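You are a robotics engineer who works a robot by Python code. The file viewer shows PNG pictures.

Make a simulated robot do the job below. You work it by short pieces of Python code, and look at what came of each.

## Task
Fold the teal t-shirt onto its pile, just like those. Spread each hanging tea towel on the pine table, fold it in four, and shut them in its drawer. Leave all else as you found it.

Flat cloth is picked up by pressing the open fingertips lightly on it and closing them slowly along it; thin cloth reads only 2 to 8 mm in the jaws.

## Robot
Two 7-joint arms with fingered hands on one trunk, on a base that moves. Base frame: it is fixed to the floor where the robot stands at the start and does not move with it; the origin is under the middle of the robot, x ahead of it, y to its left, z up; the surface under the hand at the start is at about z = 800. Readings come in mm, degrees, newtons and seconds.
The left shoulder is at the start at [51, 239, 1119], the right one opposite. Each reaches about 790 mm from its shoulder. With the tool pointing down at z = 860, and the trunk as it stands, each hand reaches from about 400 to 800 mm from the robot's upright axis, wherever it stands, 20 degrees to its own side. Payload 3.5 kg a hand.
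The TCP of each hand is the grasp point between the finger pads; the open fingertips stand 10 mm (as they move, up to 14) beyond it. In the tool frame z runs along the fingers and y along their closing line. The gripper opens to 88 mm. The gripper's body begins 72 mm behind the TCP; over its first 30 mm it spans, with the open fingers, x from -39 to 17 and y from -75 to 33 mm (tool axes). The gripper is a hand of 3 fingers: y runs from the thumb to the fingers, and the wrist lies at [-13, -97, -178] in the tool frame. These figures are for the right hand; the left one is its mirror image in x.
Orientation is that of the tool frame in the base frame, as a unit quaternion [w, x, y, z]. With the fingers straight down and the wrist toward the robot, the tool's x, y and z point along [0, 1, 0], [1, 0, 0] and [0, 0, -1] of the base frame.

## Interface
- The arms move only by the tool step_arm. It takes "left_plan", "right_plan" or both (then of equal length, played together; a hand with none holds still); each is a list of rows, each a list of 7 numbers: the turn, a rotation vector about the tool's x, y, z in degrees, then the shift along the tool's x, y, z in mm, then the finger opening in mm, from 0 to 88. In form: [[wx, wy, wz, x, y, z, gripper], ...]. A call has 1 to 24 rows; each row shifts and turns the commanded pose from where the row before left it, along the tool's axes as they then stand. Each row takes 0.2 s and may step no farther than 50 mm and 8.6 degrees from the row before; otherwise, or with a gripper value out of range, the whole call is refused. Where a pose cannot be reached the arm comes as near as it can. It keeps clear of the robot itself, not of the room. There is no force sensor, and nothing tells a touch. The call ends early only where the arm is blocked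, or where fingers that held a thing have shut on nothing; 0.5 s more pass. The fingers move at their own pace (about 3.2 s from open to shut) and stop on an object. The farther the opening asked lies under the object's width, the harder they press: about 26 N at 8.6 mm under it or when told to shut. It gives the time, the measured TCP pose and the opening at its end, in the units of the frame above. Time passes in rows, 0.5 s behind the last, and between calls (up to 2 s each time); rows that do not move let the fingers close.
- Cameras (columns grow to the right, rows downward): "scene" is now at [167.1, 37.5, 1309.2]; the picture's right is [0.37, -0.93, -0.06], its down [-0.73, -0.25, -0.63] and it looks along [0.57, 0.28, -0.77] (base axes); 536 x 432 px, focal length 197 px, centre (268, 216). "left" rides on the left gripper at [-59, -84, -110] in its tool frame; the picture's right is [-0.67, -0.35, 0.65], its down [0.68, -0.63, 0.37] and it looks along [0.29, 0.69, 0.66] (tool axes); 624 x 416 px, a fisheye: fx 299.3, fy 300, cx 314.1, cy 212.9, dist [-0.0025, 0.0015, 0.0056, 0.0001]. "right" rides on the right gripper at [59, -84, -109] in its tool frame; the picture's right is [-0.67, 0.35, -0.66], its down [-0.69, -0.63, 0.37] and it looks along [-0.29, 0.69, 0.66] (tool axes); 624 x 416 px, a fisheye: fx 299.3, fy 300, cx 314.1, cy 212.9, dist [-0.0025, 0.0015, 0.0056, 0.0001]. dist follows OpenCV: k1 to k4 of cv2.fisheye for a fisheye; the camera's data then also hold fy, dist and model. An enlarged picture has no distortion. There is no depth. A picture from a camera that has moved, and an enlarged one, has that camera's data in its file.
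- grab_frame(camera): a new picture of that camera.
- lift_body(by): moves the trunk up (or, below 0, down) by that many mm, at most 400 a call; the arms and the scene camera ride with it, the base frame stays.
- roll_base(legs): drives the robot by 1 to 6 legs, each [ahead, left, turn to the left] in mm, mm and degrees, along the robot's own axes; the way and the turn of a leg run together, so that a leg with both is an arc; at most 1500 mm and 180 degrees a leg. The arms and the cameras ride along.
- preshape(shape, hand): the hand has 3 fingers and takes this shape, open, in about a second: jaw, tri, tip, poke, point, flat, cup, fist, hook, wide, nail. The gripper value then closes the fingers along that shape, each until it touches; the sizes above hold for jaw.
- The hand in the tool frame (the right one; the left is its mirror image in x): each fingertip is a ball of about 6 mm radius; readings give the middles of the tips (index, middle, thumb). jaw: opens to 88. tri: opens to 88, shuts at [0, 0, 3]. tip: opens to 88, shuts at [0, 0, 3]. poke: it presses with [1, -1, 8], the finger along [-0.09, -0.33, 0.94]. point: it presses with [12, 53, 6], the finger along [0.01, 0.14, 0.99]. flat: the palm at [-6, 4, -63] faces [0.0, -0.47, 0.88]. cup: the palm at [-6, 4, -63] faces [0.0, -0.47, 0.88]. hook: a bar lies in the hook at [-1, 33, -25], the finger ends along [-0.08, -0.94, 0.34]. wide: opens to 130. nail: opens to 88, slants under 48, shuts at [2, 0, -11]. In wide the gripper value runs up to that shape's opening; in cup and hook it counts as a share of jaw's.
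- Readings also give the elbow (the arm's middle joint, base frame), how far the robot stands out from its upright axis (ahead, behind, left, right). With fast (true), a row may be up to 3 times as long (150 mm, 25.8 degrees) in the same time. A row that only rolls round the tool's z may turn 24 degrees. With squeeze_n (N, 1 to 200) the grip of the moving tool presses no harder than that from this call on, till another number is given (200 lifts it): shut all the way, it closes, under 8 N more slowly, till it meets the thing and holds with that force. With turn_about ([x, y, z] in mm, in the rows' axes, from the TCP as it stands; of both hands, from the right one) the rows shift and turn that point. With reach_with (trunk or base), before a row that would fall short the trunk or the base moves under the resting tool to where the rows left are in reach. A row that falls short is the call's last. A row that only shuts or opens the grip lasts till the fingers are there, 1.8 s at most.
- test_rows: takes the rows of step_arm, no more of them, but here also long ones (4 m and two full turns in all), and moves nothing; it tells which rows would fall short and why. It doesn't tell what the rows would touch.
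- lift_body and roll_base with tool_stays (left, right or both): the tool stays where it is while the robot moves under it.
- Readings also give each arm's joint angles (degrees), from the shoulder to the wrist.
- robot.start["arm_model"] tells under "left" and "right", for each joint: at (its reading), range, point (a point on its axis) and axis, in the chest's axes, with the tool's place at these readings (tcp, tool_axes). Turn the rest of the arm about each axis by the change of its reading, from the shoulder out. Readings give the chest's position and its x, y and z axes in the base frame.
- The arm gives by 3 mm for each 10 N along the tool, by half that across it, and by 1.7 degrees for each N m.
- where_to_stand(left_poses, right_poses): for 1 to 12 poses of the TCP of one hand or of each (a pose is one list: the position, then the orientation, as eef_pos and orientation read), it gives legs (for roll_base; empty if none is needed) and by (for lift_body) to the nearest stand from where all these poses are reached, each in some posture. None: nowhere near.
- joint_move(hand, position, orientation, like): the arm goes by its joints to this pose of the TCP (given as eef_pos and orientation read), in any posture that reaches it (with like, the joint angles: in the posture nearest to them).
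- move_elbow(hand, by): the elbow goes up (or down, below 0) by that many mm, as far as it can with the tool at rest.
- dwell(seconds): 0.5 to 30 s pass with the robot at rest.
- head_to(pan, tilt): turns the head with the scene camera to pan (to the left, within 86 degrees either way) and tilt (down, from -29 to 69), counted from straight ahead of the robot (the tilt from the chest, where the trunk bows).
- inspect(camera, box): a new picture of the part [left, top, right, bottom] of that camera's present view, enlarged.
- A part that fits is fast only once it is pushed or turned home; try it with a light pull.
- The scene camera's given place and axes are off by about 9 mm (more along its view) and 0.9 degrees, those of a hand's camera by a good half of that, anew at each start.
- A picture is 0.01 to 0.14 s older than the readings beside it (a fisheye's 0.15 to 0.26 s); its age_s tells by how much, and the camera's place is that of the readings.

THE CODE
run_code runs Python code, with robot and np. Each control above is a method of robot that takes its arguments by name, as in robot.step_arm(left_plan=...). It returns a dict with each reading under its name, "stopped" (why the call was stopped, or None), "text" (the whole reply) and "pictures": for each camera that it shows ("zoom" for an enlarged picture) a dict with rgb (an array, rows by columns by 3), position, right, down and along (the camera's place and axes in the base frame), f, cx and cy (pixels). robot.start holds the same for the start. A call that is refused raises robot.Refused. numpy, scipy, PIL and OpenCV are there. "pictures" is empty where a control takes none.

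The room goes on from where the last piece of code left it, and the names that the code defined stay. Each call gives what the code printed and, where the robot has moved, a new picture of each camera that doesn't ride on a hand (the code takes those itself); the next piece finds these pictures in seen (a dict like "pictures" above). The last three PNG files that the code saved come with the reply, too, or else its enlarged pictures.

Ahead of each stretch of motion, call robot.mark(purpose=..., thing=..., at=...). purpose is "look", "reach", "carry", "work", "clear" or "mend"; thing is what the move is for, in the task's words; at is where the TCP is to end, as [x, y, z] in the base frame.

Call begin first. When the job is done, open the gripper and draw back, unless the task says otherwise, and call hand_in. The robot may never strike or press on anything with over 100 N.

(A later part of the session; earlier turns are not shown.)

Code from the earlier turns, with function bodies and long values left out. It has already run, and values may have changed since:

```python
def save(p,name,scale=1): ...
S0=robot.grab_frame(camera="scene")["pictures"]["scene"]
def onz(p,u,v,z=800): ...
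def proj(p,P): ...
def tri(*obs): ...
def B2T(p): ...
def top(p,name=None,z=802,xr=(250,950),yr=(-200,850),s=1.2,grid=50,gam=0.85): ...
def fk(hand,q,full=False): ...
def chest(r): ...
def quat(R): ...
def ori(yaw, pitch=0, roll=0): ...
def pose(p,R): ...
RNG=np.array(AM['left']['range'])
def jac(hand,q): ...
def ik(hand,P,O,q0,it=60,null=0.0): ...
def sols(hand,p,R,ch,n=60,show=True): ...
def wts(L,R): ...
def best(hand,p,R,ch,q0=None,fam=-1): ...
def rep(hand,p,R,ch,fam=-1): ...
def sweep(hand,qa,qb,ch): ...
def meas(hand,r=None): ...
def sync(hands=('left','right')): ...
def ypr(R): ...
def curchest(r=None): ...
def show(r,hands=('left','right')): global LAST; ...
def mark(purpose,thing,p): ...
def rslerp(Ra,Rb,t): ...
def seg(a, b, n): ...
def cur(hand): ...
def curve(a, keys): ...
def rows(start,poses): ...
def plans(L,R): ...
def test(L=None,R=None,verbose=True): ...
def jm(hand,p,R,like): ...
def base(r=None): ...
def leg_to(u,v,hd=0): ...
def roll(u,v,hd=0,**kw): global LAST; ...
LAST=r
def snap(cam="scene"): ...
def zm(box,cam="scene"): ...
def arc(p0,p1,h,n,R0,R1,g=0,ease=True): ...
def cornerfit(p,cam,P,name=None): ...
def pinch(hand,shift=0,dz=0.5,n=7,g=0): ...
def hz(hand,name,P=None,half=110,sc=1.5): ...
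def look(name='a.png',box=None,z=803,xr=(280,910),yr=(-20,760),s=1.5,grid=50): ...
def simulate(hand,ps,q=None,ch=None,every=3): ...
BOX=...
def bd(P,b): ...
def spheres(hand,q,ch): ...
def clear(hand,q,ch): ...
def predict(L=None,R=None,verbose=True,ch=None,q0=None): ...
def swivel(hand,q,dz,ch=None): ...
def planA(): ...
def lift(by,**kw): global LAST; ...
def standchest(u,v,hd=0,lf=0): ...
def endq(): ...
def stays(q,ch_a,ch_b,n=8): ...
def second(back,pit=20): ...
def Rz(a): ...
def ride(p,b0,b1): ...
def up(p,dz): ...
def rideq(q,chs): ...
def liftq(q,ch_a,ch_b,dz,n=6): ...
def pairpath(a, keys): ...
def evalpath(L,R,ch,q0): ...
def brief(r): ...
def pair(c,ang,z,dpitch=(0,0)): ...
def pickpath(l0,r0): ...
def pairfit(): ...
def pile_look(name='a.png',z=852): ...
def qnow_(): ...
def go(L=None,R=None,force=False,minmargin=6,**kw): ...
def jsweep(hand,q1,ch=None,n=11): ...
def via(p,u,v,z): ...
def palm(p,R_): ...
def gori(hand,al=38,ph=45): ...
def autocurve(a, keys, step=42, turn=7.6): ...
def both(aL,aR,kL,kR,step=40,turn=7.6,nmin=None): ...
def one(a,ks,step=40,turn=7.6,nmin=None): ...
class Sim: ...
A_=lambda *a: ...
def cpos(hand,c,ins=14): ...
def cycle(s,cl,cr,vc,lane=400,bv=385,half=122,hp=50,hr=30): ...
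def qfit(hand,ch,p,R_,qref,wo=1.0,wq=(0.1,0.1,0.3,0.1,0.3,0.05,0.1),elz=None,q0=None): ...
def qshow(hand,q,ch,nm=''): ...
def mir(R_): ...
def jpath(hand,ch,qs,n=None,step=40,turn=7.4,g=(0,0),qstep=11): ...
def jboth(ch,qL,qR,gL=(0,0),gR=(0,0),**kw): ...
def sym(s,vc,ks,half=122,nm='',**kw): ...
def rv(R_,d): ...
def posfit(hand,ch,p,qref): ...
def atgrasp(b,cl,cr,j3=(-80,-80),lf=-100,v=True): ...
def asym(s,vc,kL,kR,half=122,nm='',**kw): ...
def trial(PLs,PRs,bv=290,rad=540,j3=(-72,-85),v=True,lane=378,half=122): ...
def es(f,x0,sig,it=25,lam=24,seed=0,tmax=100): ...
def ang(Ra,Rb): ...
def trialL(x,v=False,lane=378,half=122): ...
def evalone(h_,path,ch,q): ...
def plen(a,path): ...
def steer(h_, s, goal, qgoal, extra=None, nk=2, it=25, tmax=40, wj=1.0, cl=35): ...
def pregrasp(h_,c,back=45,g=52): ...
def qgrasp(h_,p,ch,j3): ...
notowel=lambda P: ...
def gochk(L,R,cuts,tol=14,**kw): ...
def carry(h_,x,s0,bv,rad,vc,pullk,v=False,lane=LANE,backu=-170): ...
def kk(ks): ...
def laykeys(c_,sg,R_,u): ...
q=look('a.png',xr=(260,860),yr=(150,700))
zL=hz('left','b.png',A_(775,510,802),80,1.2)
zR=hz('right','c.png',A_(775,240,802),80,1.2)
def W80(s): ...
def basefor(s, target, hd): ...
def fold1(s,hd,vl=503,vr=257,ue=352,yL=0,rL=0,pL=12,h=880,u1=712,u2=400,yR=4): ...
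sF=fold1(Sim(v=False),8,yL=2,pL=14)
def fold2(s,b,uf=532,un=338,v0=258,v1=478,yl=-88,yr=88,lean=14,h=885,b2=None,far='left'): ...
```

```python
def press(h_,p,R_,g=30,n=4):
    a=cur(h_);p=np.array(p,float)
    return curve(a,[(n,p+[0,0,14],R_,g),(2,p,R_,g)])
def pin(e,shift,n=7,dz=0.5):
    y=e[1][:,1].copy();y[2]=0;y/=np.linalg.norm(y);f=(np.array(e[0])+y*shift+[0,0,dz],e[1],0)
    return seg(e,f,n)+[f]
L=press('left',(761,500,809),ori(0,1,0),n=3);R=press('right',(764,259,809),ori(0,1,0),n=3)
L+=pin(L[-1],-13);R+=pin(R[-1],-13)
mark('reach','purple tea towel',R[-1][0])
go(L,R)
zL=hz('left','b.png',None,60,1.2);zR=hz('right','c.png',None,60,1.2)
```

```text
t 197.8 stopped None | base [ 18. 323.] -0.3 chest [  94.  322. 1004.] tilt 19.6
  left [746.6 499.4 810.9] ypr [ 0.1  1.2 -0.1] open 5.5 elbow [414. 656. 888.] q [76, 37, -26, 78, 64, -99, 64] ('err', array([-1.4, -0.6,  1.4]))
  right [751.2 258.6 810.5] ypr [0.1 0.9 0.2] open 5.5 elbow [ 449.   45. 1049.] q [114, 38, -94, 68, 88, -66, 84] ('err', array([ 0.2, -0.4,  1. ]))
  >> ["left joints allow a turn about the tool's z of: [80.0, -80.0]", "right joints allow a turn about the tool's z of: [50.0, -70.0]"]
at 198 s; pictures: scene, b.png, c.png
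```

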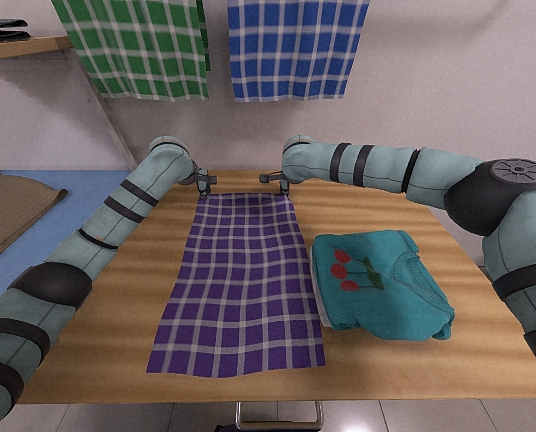

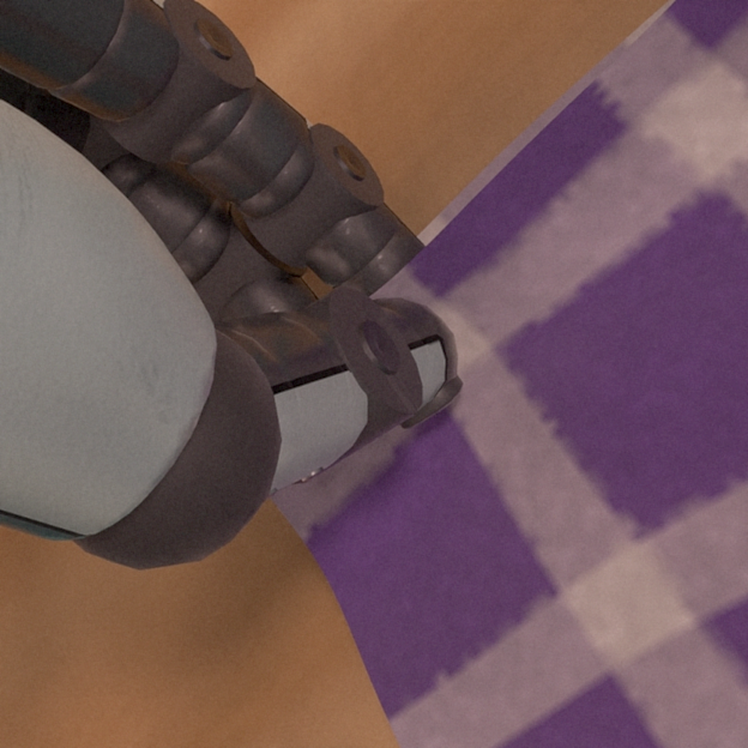

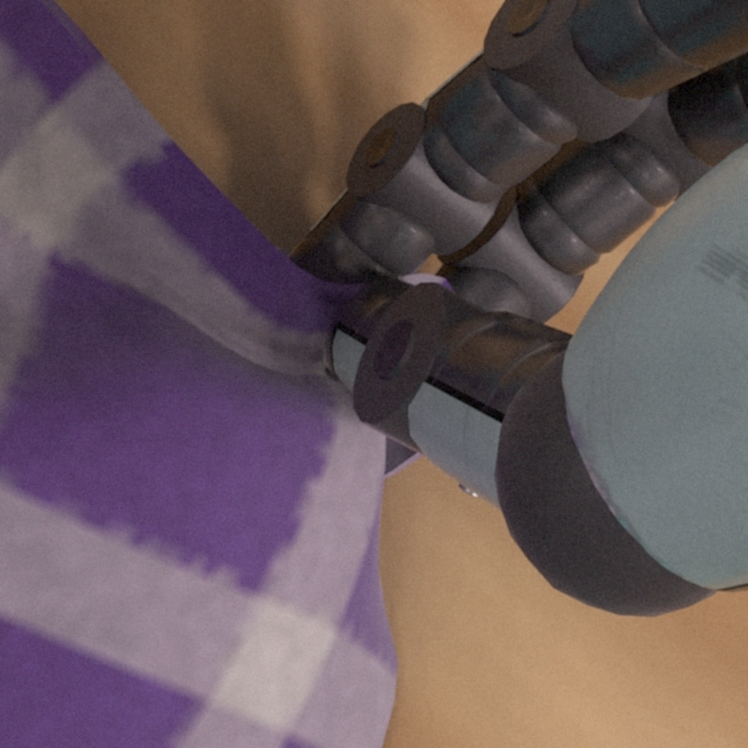

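```python
vl,vr=500,259
L=curve(cur('left'),[(2,A_(738,vl,838),ori(0,2,0),0),(2,A_(710,vl,880),ori(0,4,0),0)]);R=curve(cur('right'),[(2,A_(740,vr,838),ori(0,3,0),0),(2,A_(710,vr,880),ori(0,6,0),0)])
mark('work','purple tea towel',[400,255,880])
go(L,R)
q=look('a.png',xr=(260,860),yr=(150,700))
zL=hz('left','b.png',None,90,1.2);zR=hz('right','c.png',None,90,1.2)
```

```text
t 199.7 stopped None | base [ 18. 323.] -0.3 chest [  95.  322. 1004.] tilt 19.6
  left [708.9 499.6 880.9] ypr [ 0.1  4.  -0.2] open 1.4 elbow [412. 675. 904.] q [77, 41, -23, 92, 73, -114, 76] ('err', array([-1.1, -0.4,  0.9]))
  right [708.8 258.4 880.6] ypr [ 0.1  6.1 -0.2] open 2.6 elbow [ 430.   11. 1103.] q [122, 47, -95, 87, 86, -73, 97] ('err', array([-1.2, -0.6,  0.6]))
  >> ["left joints allow a turn about the tool's z of: [100.0, -60.0]", "right joints allow a turn about the tool's z of: [90.0, -110.0]"]
at 200 s; pictures: scene, a.png, b.png, c.png
```

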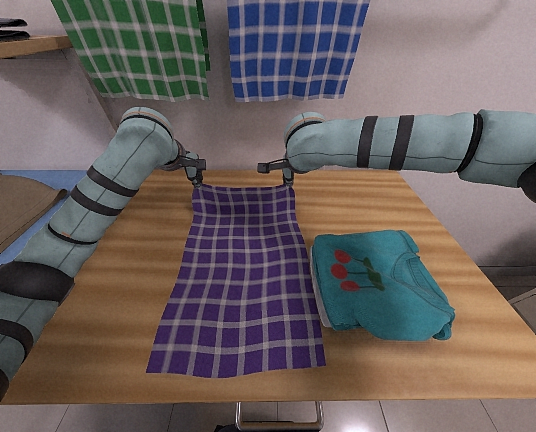

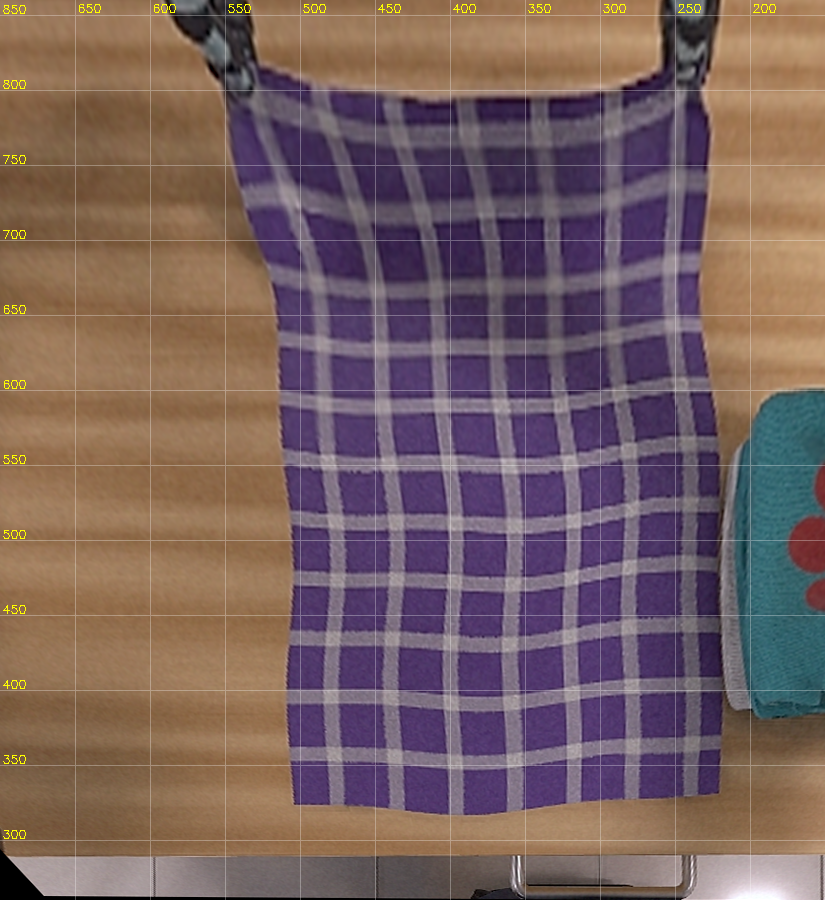

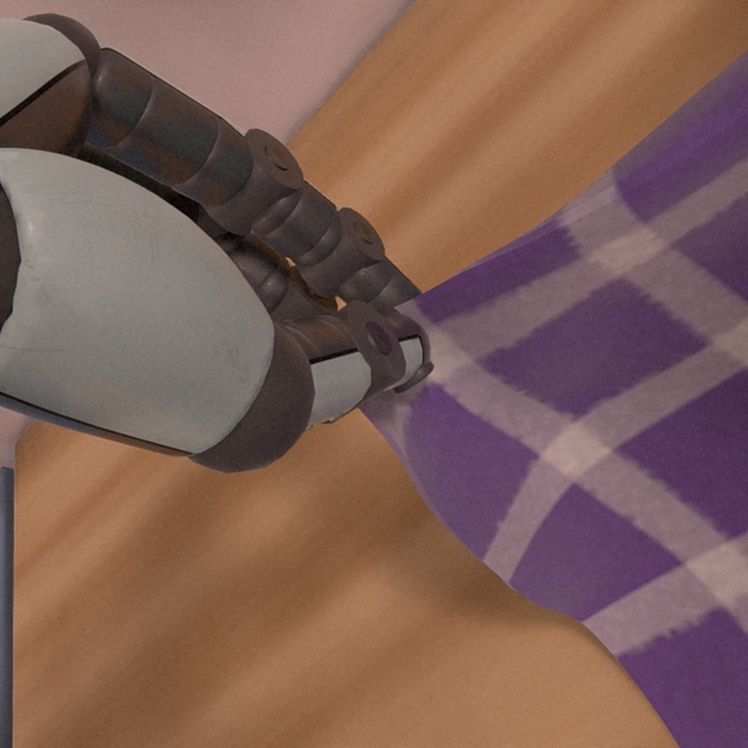

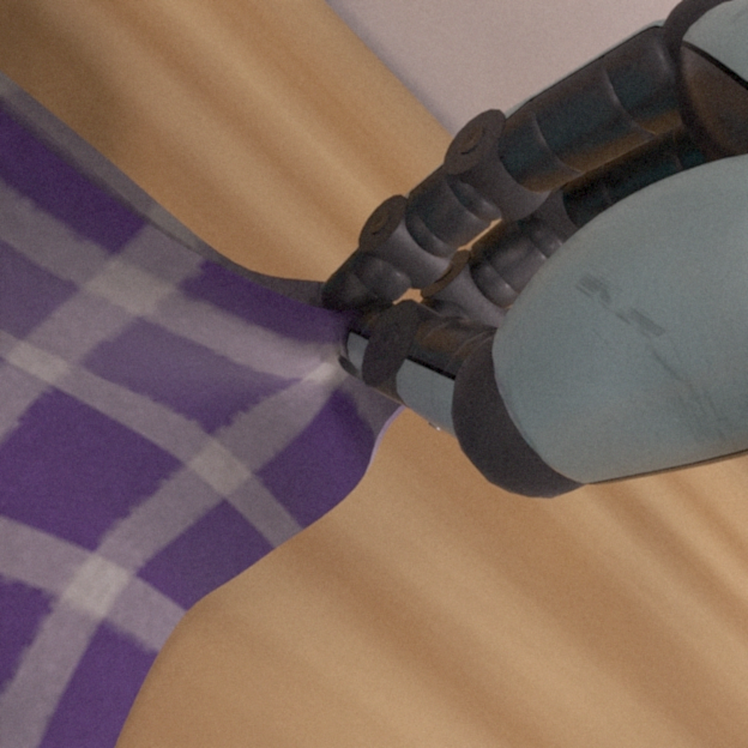

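```python
s=Sim();b=basefor(s,(412,374),7.5);print(b);s.body(b)
roll(*b)
q=look('a.png',xr=(260,660),yr=(150,600),s=2)
zL=hz('left','b.png',A_(340,495,802),80,1.2);zR=hz('right','c.png',A_(340,240,802),80,1.2)
```

```text
[-265.63110012  224.43915772    7.5       ]
body: err 0.0 margin 49 dq 0 clear (38, 'upper', 'table') aa 999 | l [76, 41, -23, 91, 72, -113, 75] el [79, 626, 904] | r [121, 46, -95, 86, 86, -72, 97] el [189, -26, 1100]
t 202.1 stopped None | base [-262.  223.] 7.3 chest [-190.  234. 1004.] tilt 19.6
  left [394.7 492.  881.5] ypr [ 7.9  4.1 -0.2] open 1.4 elbow [ 78. 626. 904.] q [77, 41, -23, 92, 73, -114, 76] ('err', array([0., 0., 0.]))
  right [426.6 253.  881.5] ypr [ 8.   6.1 -0.1] open 2.6 elbow [ 185.  -29. 1103.] q [122, 47, -95, 87, 86, -73, 97] ('err', array([0., 0., 0.]))
at 203 s; pictures: scene, a.png, b.png, c.png
```

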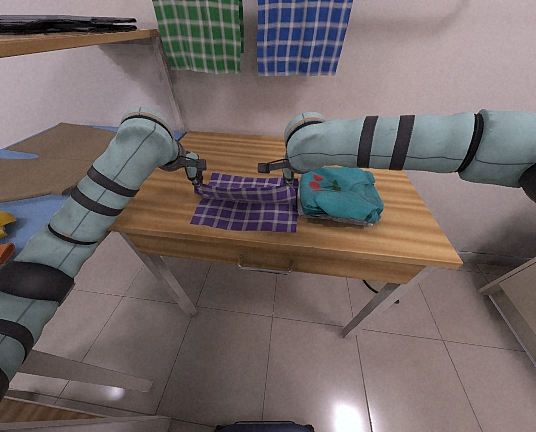

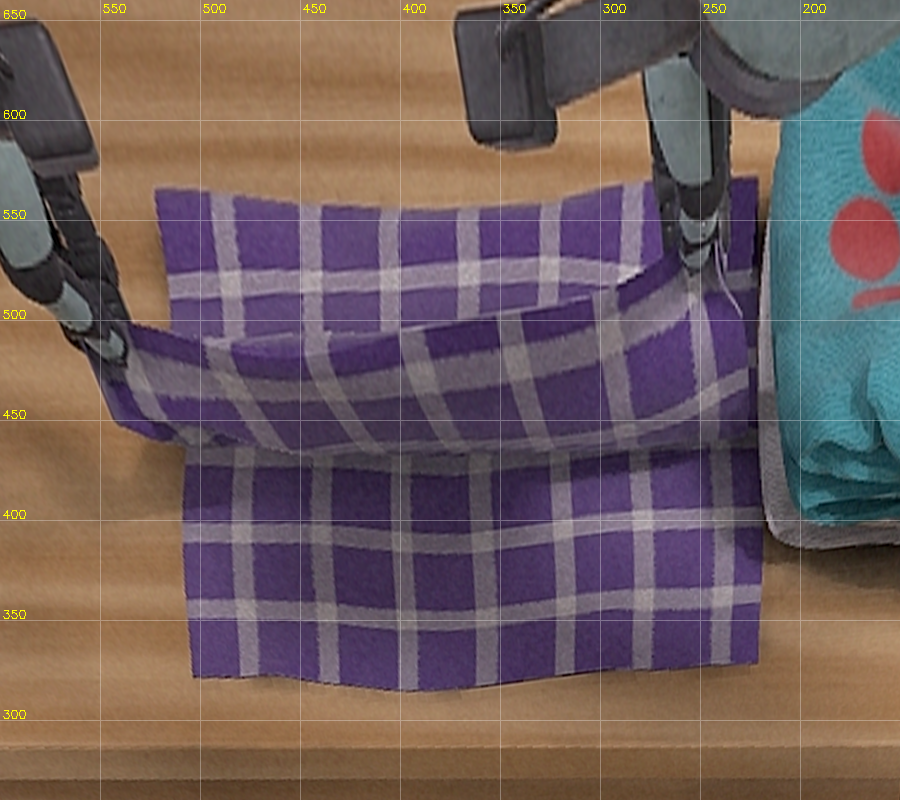

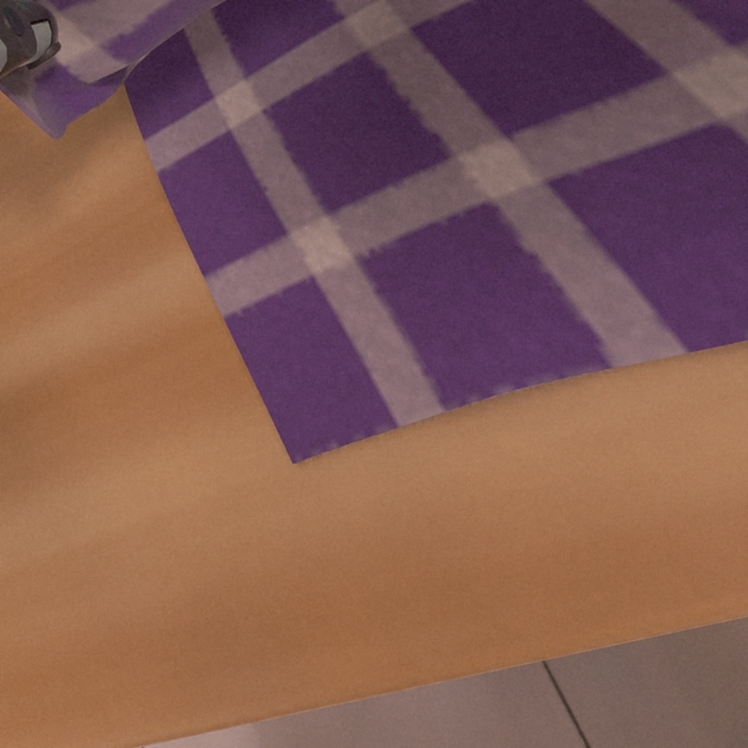

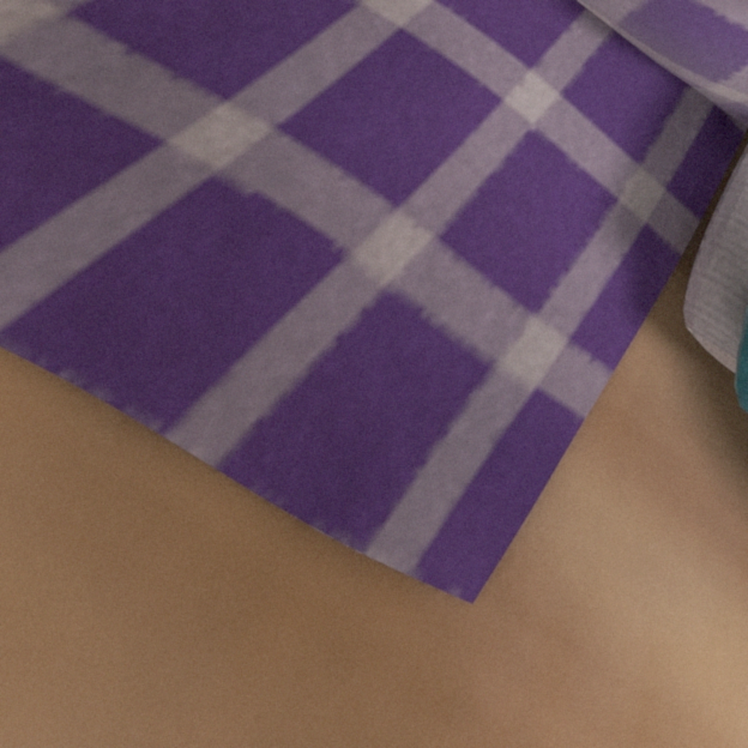

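```python
s=Sim()
RL1,RR1=ori(2,14,0),ori(4,14,-6)
L,R=s.keys([(A_(378,487,850),ori(4,9,0),0),(A_(368,485,823),RL1,0)],[(A_(396,247,850),ori(6,10,-4),0),(A_(375,242,823),RR1,0)],'down',nmin=[2,2]);print(W80(s))
s.keys([(A_(323,485,818),RL1,26)],[(A_(330,242,818),RR1,26)],'sweep');print(W80(s))
go(L,R)
q=look('a.png',xr=(260,660),yr=(150,600),s=2)
zL=hz('left','b.png',None,80,1.2);zR=hz('right','c.png',None,80,1.2)
```

```text
down[4]: err 0.0 margin 37 dq 9 clear (11, 'pile') aa 70 | l [59, 44, -23, 107, 56, -96, 69] el [28, 653, 847] | r [121, 44, -104, 104, 73, -87, 128] el [195, -18, 1094]
{'pile': 11, 'blue': 49, 'post2': 47}
sweep[2]: err 0.0 margin 26 dq 5 clear (29, 'pile') aa 70 | l [53, 47, -21, 118, 58, -101, 74] el [1, 670, 836] | r [123, 44, -105, 113, 75, -94, 139] el [193, -15, 1102]
{'pile': 29, 'blue': 30, 'post2': 30}
t 203.8 stopped stopped in row 4 (left hand): the arm was blocked; the commanded pose is now the measured one | base [-262.  223.] 7.3 chest [-188.  233. 1004.] tilt 19.7
  left [375.6 485.2 840.1] ypr [ 3.  11.   0.4] open 1.4 elbow [ 42. 647. 863.] q [66, 43, -23, 104, 62, -103, 71] ('err', array([ 7.6,  0.2, 17.1]))
  right [388.3 244.4 838.6] ypr [ 5.1 11.6 -4.8] open 2.2 elbow [ 186.  -27. 1098.] q [122, 47, -101, 101, 76, -83, 120] ('err', array([13.3,  2.4, 15.6]))
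  >> ["left joints allow a turn about the tool's z of: [150.0, -110.0]", "right joints allow a turn about the tool's z of: [70.0, -150.0]", 'stopped in row 4 (left hand): the arm was blocked; the commanded pose is now the measured one']
Traceback (most recent call last):
  File "code123", line 5, in <module>
    go(L,R)
    ~~^^^^^
  File "code70", line 8, in go
    return _go(L,R,**kw)
  File "code16", line 46, in go
    show(r);sync(list(P));raise RuntimeError('stopped: '+str(r['stopped']))
                          ^^^^^^^^^^^^^^^^^^^^^^^^^^^^^^^^^^^^^^^^^^^^^^^^^
RuntimeError: stopped: stopped in row 4 (left hand): the arm was blocked; the commanded pose is now the measured one
at 204 s; pictures: scene
```

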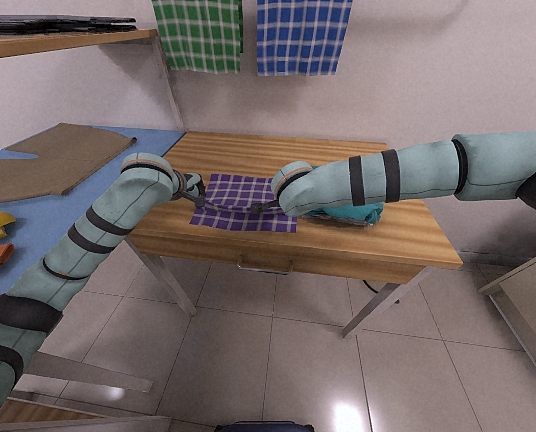

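```python
print(LAST['text'])
p=snap();z=zm([0,200,232,432]);z['rgb']=np.clip(255*(z['rgb']/255.)**0.6,0,255).astype(np.uint8);save(z,'a.png',2)
save(snap('right'),'b.png',1.5);save(snap('left'),'c.png',1.5)
c,C=curchest();pts=fk('left',qnow_()['left'],True)[2]@C.T+c;print(pts.round());print(proj(p,pts).round())
```

```text
t: 203.8
left_eef_pos: [329.2, 517.8, 840.1]
left_orientation: [0.06, 0.651, 0.753, 0.075]
left_opening: 1.4
left_shape: jaw
left_fingertips: [[-6.5, 7.3, 3.8], [8.0, 2.2, 0.7], [-3.4, -3.2, 1.3]]
left_joint angles: [65.5, 43.0, -23.1, 103.8, 62.5, -102.7, 71.0]
left_elbow: [-18.0, 648.0, 863.0]
right_eef_pos: [364.1, 279.2, 838.6]
right_orientation: [0.097, 0.64, 0.761, 0.051]
right_opening: 2.2
right_shape: jaw
right_fingertips: [[6.1, 7.5, 3.3], [-10.6, 5.6, 1.7], [-0.5, 1.3, -1.2]]
right_joint angles: [121.8, 46.7, -100.7, 101.0, 76.0, -83.1, 119.8]
right_elbow: [188.0, -10.0, 1098.0]
left joints allow a turn about the tool's z of: [150.0, -110.0]
right joints allow a turn about the tool's z of: [70.0, -150.0]
trunk travel left (down, up): [-96.0, 358.0]
robot x, y, heading: [-281.6, 198.3, 12.6]
stands out: [700.0, 250.0, 460.0, 380.0]
chest position: [-209.1, 214.6, 1004.1]
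chest axes: [[0.9181, 0.2099, -0.3363], [-0.2227, 0.9749, 0.0007], [0.328, 0.0743, 0.9418]]
head pan, tilt: [0.1, 24.9]
stopped in row 4 (left hand): the arm was blocked; the commanded pose is now the measured one
[[-176.  407.  993.]
 [-164.  473.  997.]
 [-108.  529.  953.]
 [  46.  645.  862.]
 [ 125.  604.  899.]
 [ 244.  488.  999.]
 [ 285.  490.  962.]]
[[-704. 1584.]
 [-748. 1190.]
 [-199.  567.]
 [  18.  321.]
 [  68.  266.]
 [ 147.  181.]
 [ 166.  184.]]
at 204 s; pictures: a.png, b.png, c.png
```

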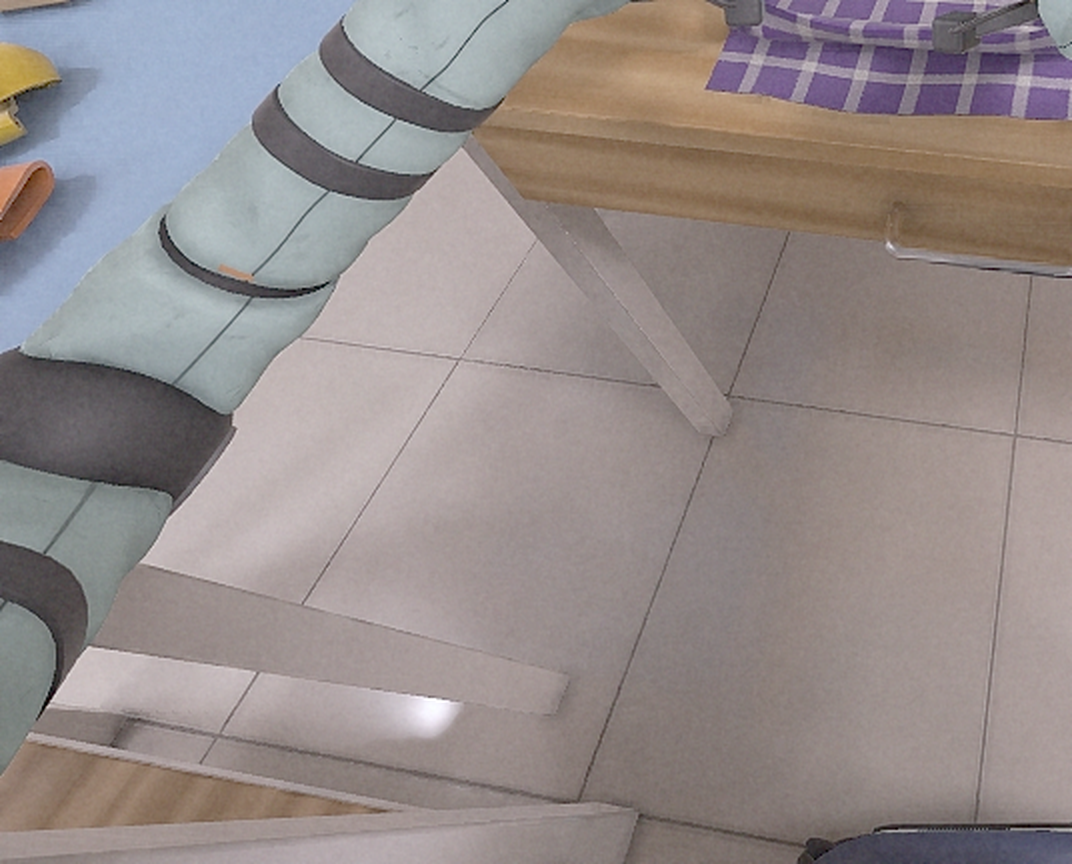

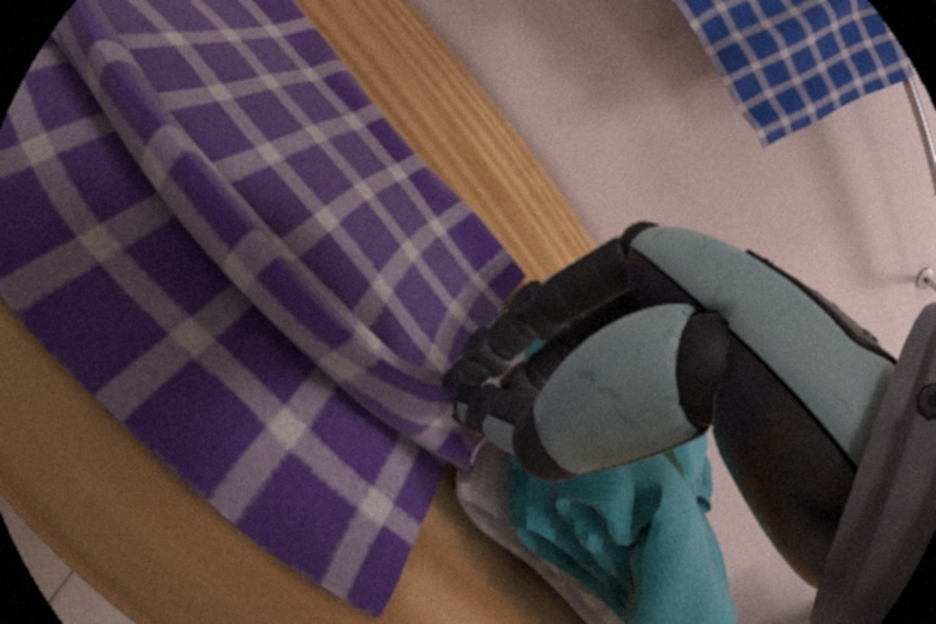

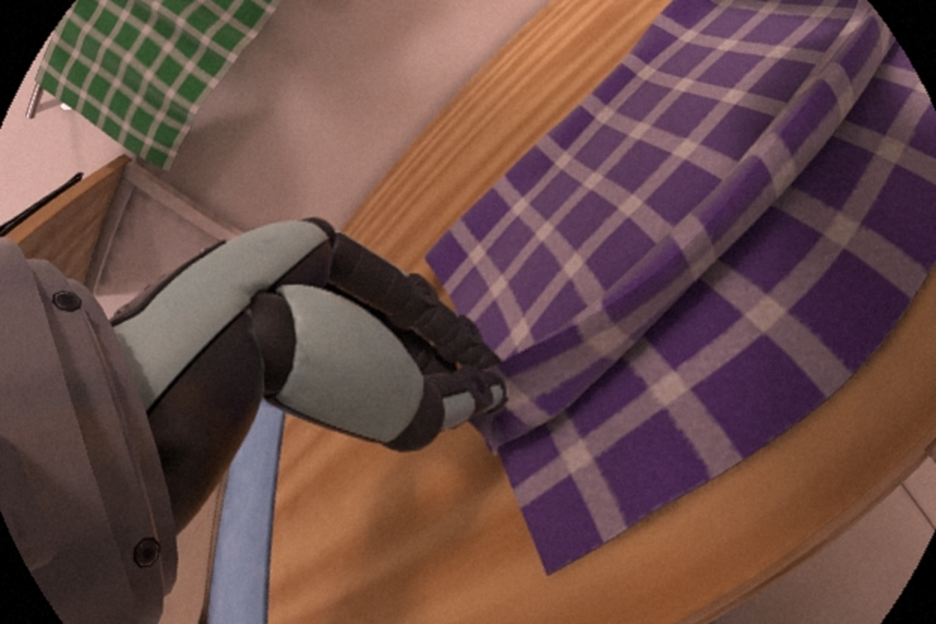

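```python
def allpics():
    out={}
    for k,v in list(globals().items()):
        if isinstance(v,dict) and 'rgb' in v: out[k]=v
        elif isinstance(v,dict):
            for k2,v2 in v.items():
                if isinstance(v2,dict) and 'rgb' in v2: out[f'{k}[{k2}]']=v2
    return out
AP=allpics();T=A_(60,755,797)
for k,v in AP.items():
    uv=proj(v,T);H,W_=v['rgb'].shape[:2]
    if np.all(np.isfinite(uv)) and 0<uv[0]<W_ and 0<uv[1]<H: print(k,np.round(v['position']),uv.round(),v.get('model'),(W_,H))
print('feet',onz(p,122,348+1,0) if False else '',onz(z,565/2,693/2,0),onz(z,635/2,812/2,0),onz(z,720/2,425/2,0))
print('axis4',(C@fk('left',qnow_()['left'],True)[3][3]).round(2))
```

```text
seen[scene] [ -17.  258. 1188.] [ 42. 288.] None (536, 432)
p [  -2.  252. 1194.] [  5. 316.] None (536, 432)
S0 [ 167.   38. 1309.] [ 22. 298.] None (536, 432)
z [  -2.  252. 1194.] [ 10. 215.] None (536, 432)
S2 [ 176.  409. 1306.] [ 70. 427.] None (536, 432)
feet  [  6.45365756 785.03932018   0.        ] [-79.47052676 651.42324181   0.        ] [328.61570969 717.59135833   0.        ]
axis4 [ 0.03 -0.64 -0.77]
at 204 s; pictures: none, as the robot has not moved
```

```python
mark('look','left elbow and furniture beside it',meas('left')[0])
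show(robot.head_to(pan=80,tilt=25))
pl=snap();pl2=dict(pl);pl2['rgb']=np.clip(255*(pl['rgb']/255.)**0.75,0,255).astype(np.uint8);save(pl2,'a.png',2)
```

```text
t 205.8 stopped None | base [-262.  223.] 7.3 chest [-188.  233. 1004.] tilt 19.7
  left [375.  484.9 840.4] ypr [ 3.  11.   0.4] open 1.4 elbow [ 42. 647. 863.] q [66, 43, -23, 104, 63, -103, 71] ('err', array([-0.6, -0.2,  0.3]))
  right [388.  244.5 838.6] ypr [ 5.1 11.6 -4.8] open 2.2 elbow [ 186.  -26. 1098.] q [122, 47, -101, 101, 76, -83, 120] ('err', array([-0.3,  0.1,  0. ]))
at 206 s; pictures: scene, a.png
```

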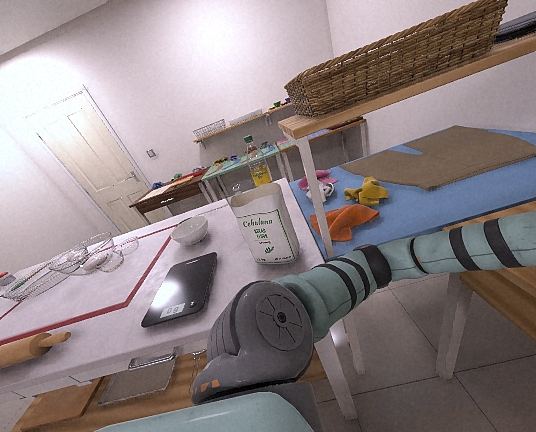

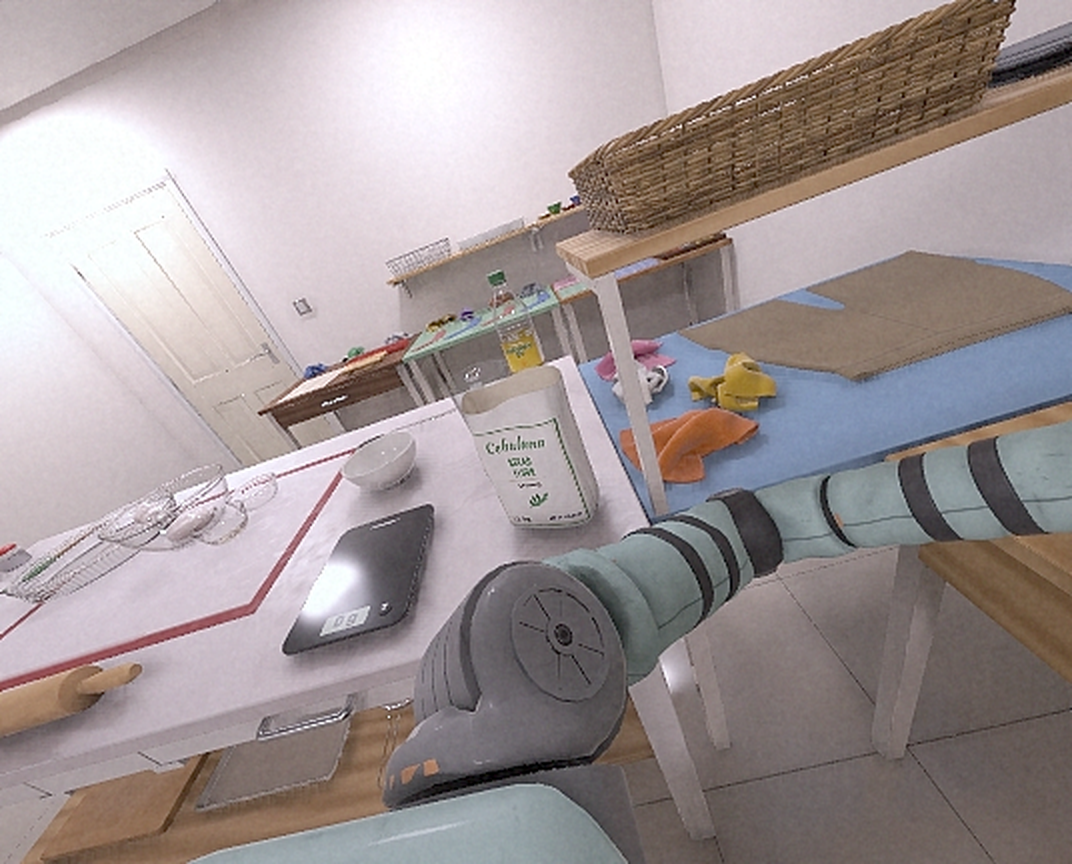

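```python
print('leg foot',onz(pl,705/2,838/2,0),onz(pl,722/2,748/2,0),onz(pl,895/2,757/2,0))
for zz in (797,820,850,880,900):
    print(zz,'far corner',onz(pl,571/2,357/2,zz).round(),'edge',onz(pl,650/2,523/2,zz).round(),'near edge',onz(pl,0,768/2,zz).round(),onz(pl,415/2,660/2,zz).round(),'bag',onz(pl,512/2,527/2,zz).round(),onz(pl,590/2,522/2,zz).round())
print('blue corner',onz(pl,652/2,522/2,797).round(),onz(pl,580/2,366/2,797).round(),'post foot',onz(pl,660/2,515/2,797).round(),'blue edge',onz(pl,860/2,468/2,797).round())
z1=zm([200,150,420,330]);z1['rgb']=np.clip(255*(z1['rgb']/255.)**0.8,0,255).astype(np.uint8);save(z1,'a.png',2)
z2=zm([0,280,380,432]);z2['rgb']=np.clip(255*(z2['rgb']/255.)**0.7,0,255).astype(np.uint8);save(z2,'b.png',2)
save(S0,'c.png',1.5)
```

```text
leg foot [-103.78094297  644.26843355    0.        ] [  0.03690587 786.74395285   0.        ] [334.76459279 706.13754818   0.        ]
797 far corner [ -38. 1540.  797.] edge [-29. 760. 797.] near edge [-1049.   659.   797.] [-371.  649.  797.] bag [-239.  840.  797.] [-112.  798.  797.]
820 far corner [ -40. 1474.  820.] edge [-32. 737. 820.] near edge [-996.  642.  820.] [-355.  632.  820.] bag [-230.  813.  820.] [-110.  773.  820.]
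850 far corner [ -43. 1388.  850.] edge [-36. 707. 850.] near edge [-927.  619.  850.] [-335.  610.  850.] bag [-219.  777.  850.] [-108.  740.  850.]
880 far corner [ -46. 1303.  880.] edge [-39. 677. 880.] near edge [-858.  596.  880.] [-314.  588.  880.] bag [-208.  741.  880.] [-105.  707.  880.]
900 far corner [ -48. 1246.  900.] edge [-42. 657. 900.] near edge [-812.  581.  900.] [-300.  573.  900.] bag [-200.  717.  900.] [-104.  685.  900.]
blue corner [-26. 761. 797.] [ -24. 1439.  797.] post foot [-11. 770. 797.] blue edge [251. 748. 797.]
at 206 s; pictures: a.png, b.png, c.png
```

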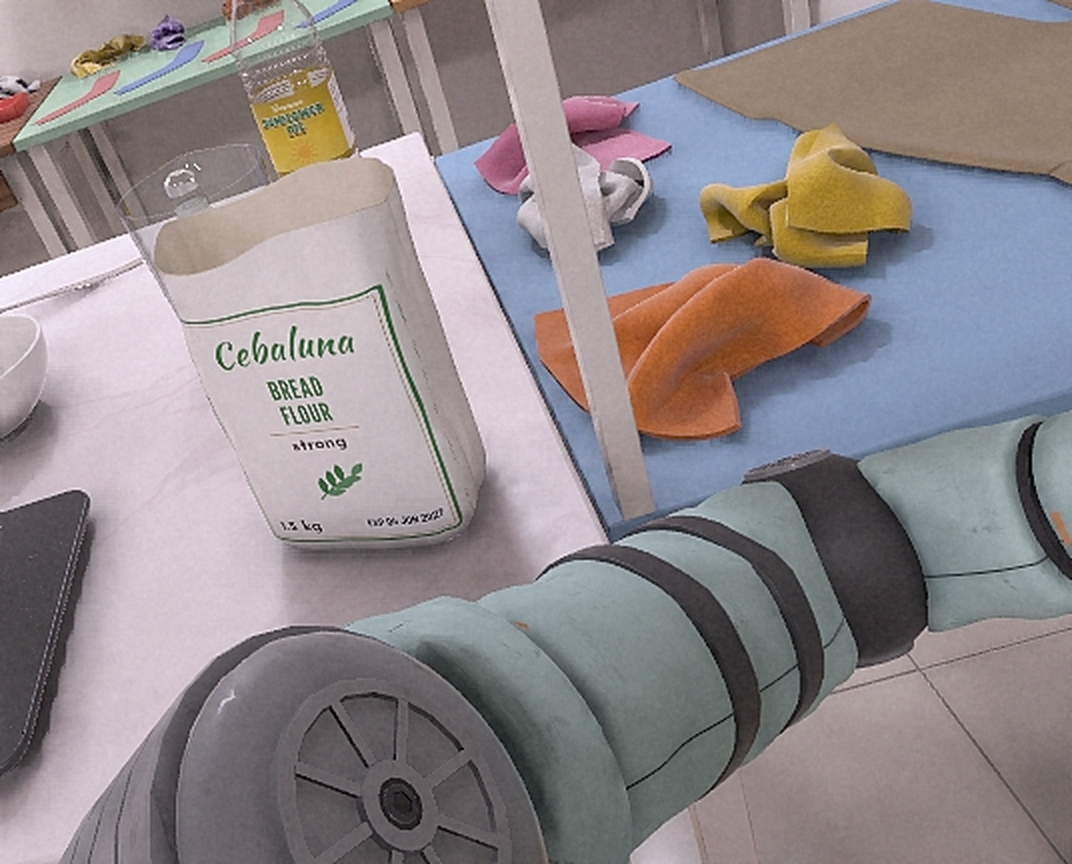

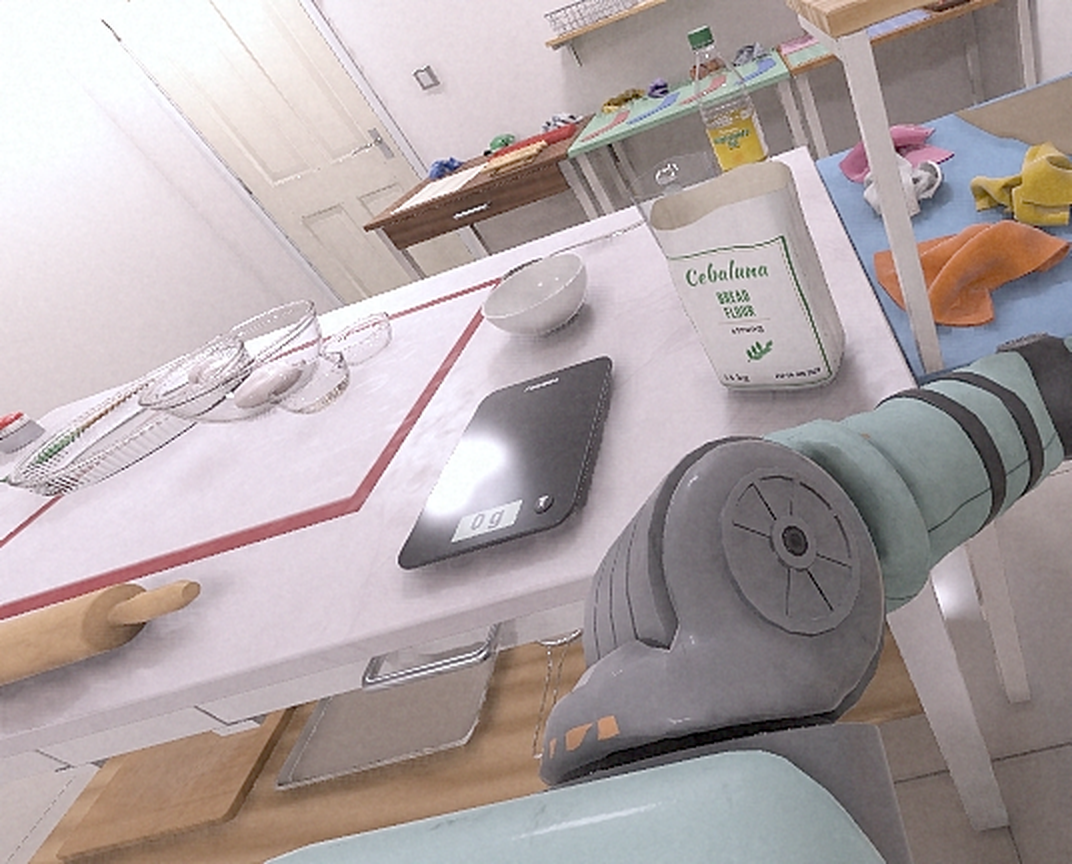

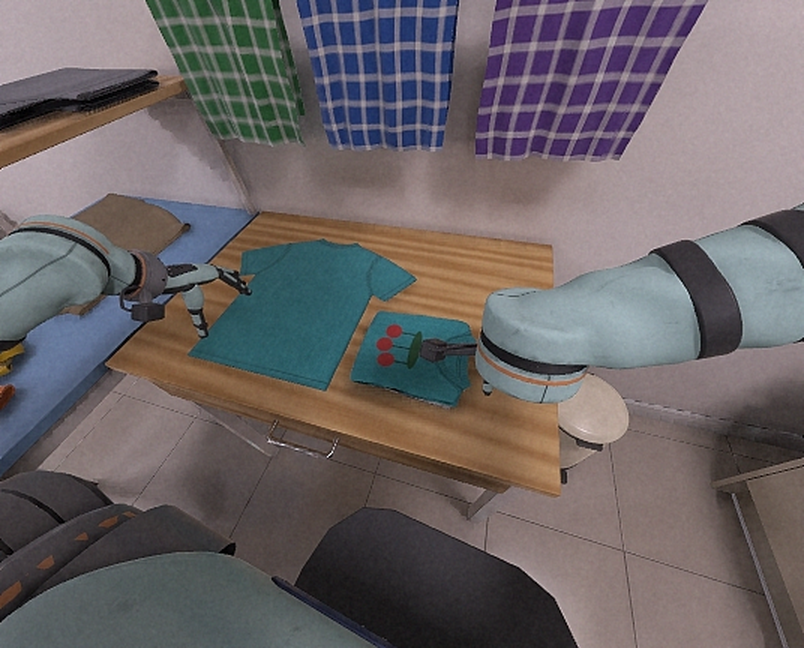

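```python
BOX['white']=([-1300,597,0],[-36,1400,860]);BOX['flour']=([-235,725,850],[-95,830,1080]);BOX['post2']=([-28,757,800],[5,790,1140]);BOX['blue']=([-28,750,700],[905,1400,800]);BOX['shelf']=([-40,760,1134],[905,1200,1240])
print('now',clear('left',qnow_()['left'],curchest()))
for dz in (40,70,100):
    s=Sim();s.q['left']=swivel('left',s.q['left'],dz);qshow('left',s.q['left'],s.ch(),str(dz))
    s.keys([(A_(368,485,823),RL1,0),(A_(323,485,818),RL1,26),(A_(326,485,860),ori(0,8,0),30)],[(A_(375,242,823),RR1,0),(A_(330,242,818),RR1,26),(A_(333,245,860),ori(6,8,-3),30)],'rest');print(W80(s))
```

```text
now (-15, 'upper', 'white')
40 l [71, 52, -34, 104, 66, -95, 76] p [377, 481, 850] ypr [ 3. 11.  1.] z [ 0.2   0.02 -0.98] y [0.98 0.05 0.2 ] el [49, 671, 908] (14, 'upper', 'white')
rest[5]: err 0.0 margin 25 dq 9 clear (-18, 'white') aa 70 | l [68, 59, -32, 114, 76, -100, 80] el [26, 698, 920] | r [125, 49, -99, 111, 83, -87, 125] el [184, -40, 1120]
{'pile': 11, 'blue': 34, 'post2': -8, 'white': -18, 'flour': 31}
70 l [76, 57, -43, 105, 67, -89, 80] p [377, 481, 850] ypr [ 3. 11.  1.] z [ 0.2   0.02 -0.98] y [0.98 0.05 0.2 ] el [49, 684, 939] (20, 'upper', 'post2')
rest[5]: err 0.0 margin 25 dq 10 clear (-21, 'post2') aa 70 | l [74, 65, -41, 115, 76, -93, 82] el [23, 710, 955] | r [125, 49, -99, 111, 83, -87, 125] el [184, -40, 1120]
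{'pile': 11, 'post2': -21, 'white': 10, 'flour': 26}
100 l [82, 62, -52, 105, 68, -84, 83] p [377, 481, 850] ypr [ 3. 11.  1.] z [ 0.2   0.02 -0.98] y [0.98 0.05 0.2 ] el [48, 691, 969] (14, 'upper', 'post2')
rest[5]: err 0.0 margin 25 dq 10 clear (-27, 'post2') aa 70 | l [81, 69, -51, 115, 76, -86, 84] el [21, 716, 987] | r [125, 49, -99, 111, 83, -87, 125] el [184, -40, 1120]
{'pile': 11, 'post2': -27, 'white': 40, 'flour': 24}
at 206 s; pictures: none, as the robot has not moved
```

```python
def rest(s,RL_,RR_=RR1,sw=42):
    s.keys([(A_(368,485,823),RL_,0),(A_(368-sw,485,818),RL_,26),(A_(372-sw,483,855),ori(5,5,3),30)],[(A_(375,242,823),RR_,0),(A_(375-sw,242,818),RR_,26),(A_(379-sw,245,860),ori(6,8,-3),30)],'rest');print('    ',W80(s))
for lf in (-40,0):
    for RL_ in (RL1,ori(6,9,4)):
        print('lift',lf);s=Sim();s.body(lf=lf,stay=('left','right'));rest(s,RL_)
for dz,RL_ in ((70,ori(8,8,6)),(90,ori(10,6,6))):
    print('elbow',dz);s=Sim();s.q['left']=swivel('left',s.q['left'],dz);rest(s,RL_)
```

```text
lift -40
body: err 0.0 margin 42 dq 0 clear (-13, 'upper', 'white') aa 999 | l [56, 39, -29, 94, 50, -85, 63] el [11, 632, 914] | r [109, 38, -104, 90, 66, -74, 119] el [175, -8, 1123]
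rest[5]: err 0.0 margin 36 dq 11 clear (-36, 'white') aa 64 | l [56, 40, -27, 103, 60, -105, 73] el [7, 638, 915] | r [112, 42, -103, 102, 72, -79, 124] el [170, -25, 1148]
     {'pile': 11, 'post2': 37, 'white': -36, 'flour': 27}
lift -40
body: err 0.0 margin 42 dq 0 clear (-13, 'upper', 'white') aa 999 | l [56, 39, -29, 94, 50, -85, 63] el [11, 632, 914] | r [109, 38, -104, 90, 66, -74, 119] el [175, -8, 1123]
rest[5]: err 0.0 margin 36 dq 8 clear (-25, 'white') aa 57 | l [56, 40, -27, 103, 60, -105, 73] el [7, 637, 913] | r [112, 42, -103, 102, 72, -79, 124] el [170, -25, 1148]
     {'pile': 11, 'post2': 52, 'white': -25, 'flour': 52}
lift 0
body: err 0.0 margin 41 dq 0 clear (-11, 'upper', 'white') aa 999 | l [53, 36, -33, 85, 44, -74, 59] el [-7, 618, 952] | r [100, 32, -106, 81, 61, -68, 118] el [159, 7, 1138]
rest[5]: err 0.0 margin 37 dq 11 clear (1, 'white') aa 64 | l [51, 37, -31, 95, 52, -93, 68] el [-16, 626, 949] | r [104, 37, -105, 95, 66, -73, 123] el [157, -14, 1164]
     {'pile': 11, 'post2': 54, 'white': 1, 'flour': 28}
lift 0
body: err 0.0 margin 41 dq 0 clear (-11, 'upper', 'white') aa 999 | l [53, 36, -33, 85, 44, -74, 59] el [-7, 618, 952] | r [100, 32, -106, 81, 61, -68, 118] el [159, 7, 1138]
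rest[5]: err 0.0 margin 37 dq 8 clear (5, 'white') aa 57 | l [51, 37, -30, 95, 52, -94, 67] el [-16, 625, 948] | r [104, 37, -105, 95, 66, -73, 123] el [157, -14, 1164]
     {'pile': 11, 'white': 5, 'flour': 51}
elbow 70
rest[6]: err 0.0 margin 30 dq 8 clear (7, 'post2') aa 51 | l [77, 61, -44, 112, 79, -103, 90] el [43, 693, 954] | r [125, 49, -99, 110, 83, -86, 124] el [184, -40, 1119]
     {'pile': 8, 'post2': 7, 'white': 29, 'flour': 56}
elbow 90
rest[6]: err 0.0 margin 31 dq 8 clear (4, 'post2') aa 50 | l [82, 64, -50, 112, 79, -98, 91] el [42, 698, 976] | r [125, 49, -99, 110, 83, -86, 124] el [184, -40, 1119]
     {'pile': 8, 'post2': 4, 'white': 50, 'flour': 56}
at 206 s; pictures: none, as the robot has not moved
```

```python
mark('mend','purple tea towel',meas('right')[0])
show(robot.head_to(pan=0,tilt=36))
lift(110,tool_stays='both');LF=10
print(clear('left',qnow_()['left'],curchest()),standchest(*base(),LF)[0],curchest()[0])
RL1=ori(5,10,3)
s=Sim();rest(s,RL1)
q=look('a.png',xr=(260,660),yr=(150,600),s=2)
zL=hz('left','b.png',None,80,1.2);zR=hz('right','c.png',None,80,1.2)
```

```text
t 207.8 stopped None | base [-262.  223.] 7.3 chest [-188.  233. 1004.] tilt 19.7
  left [375.  484.9 840.5] ypr [ 3.  11.   0.4] open 1.4 elbow [ 42. 647. 863.] q [66, 43, -23, 104, 63, -103, 71] ('err', array([-0.6, -0.2,  0.4]))
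  right [388.  244.5 838.7] ypr [ 5.1 11.6 -4.8] open 2.2 elbow [ 186.  -26. 1098.] q [122, 47, -101, 101, 76, -83, 120] ('err', array([-0.3,  0.1,  0.1]))
t 210.2 stopped None | base [-262.  223.] 7.3 chest [-240.  227. 1128.] tilt 9.6
  left [374.7 486.2 839.1] ypr [ 3.  10.9  0.3] open 1.4 elbow [-14. 615. 961.] q [53, 34, -34, 82, 43, -72, 58] ('err', array([0., 0., 0.]))
  right [387.7 245.8 837.5] ypr [ 5.1 11.6 -4.8] open 2.2 elbow [ 151.   10. 1142.] q [99, 31, -107, 79, 60, -67, 118] ('err', array([0., 0., 0.]))
[-206.0, 248.0]
(39, 'upper', 'white') [-238.01240448  226.56875805 1130.45454545] [-240.02634757  227.34333611 1128.4       ]
rest[5]: err 0.0 margin 38 dq 7 clear (11, 'pile') aa 60 | l [50, 36, -32, 93, 50, -91, 66] el [-20, 623, 958] | r [102, 35, -106, 92, 65, -72, 122] el [153, -11, 1168]
     {'pile': 11, 'white': 14, 'flour': 47}
at 210 s; pictures: scene, a.png, b.png, c.png
```

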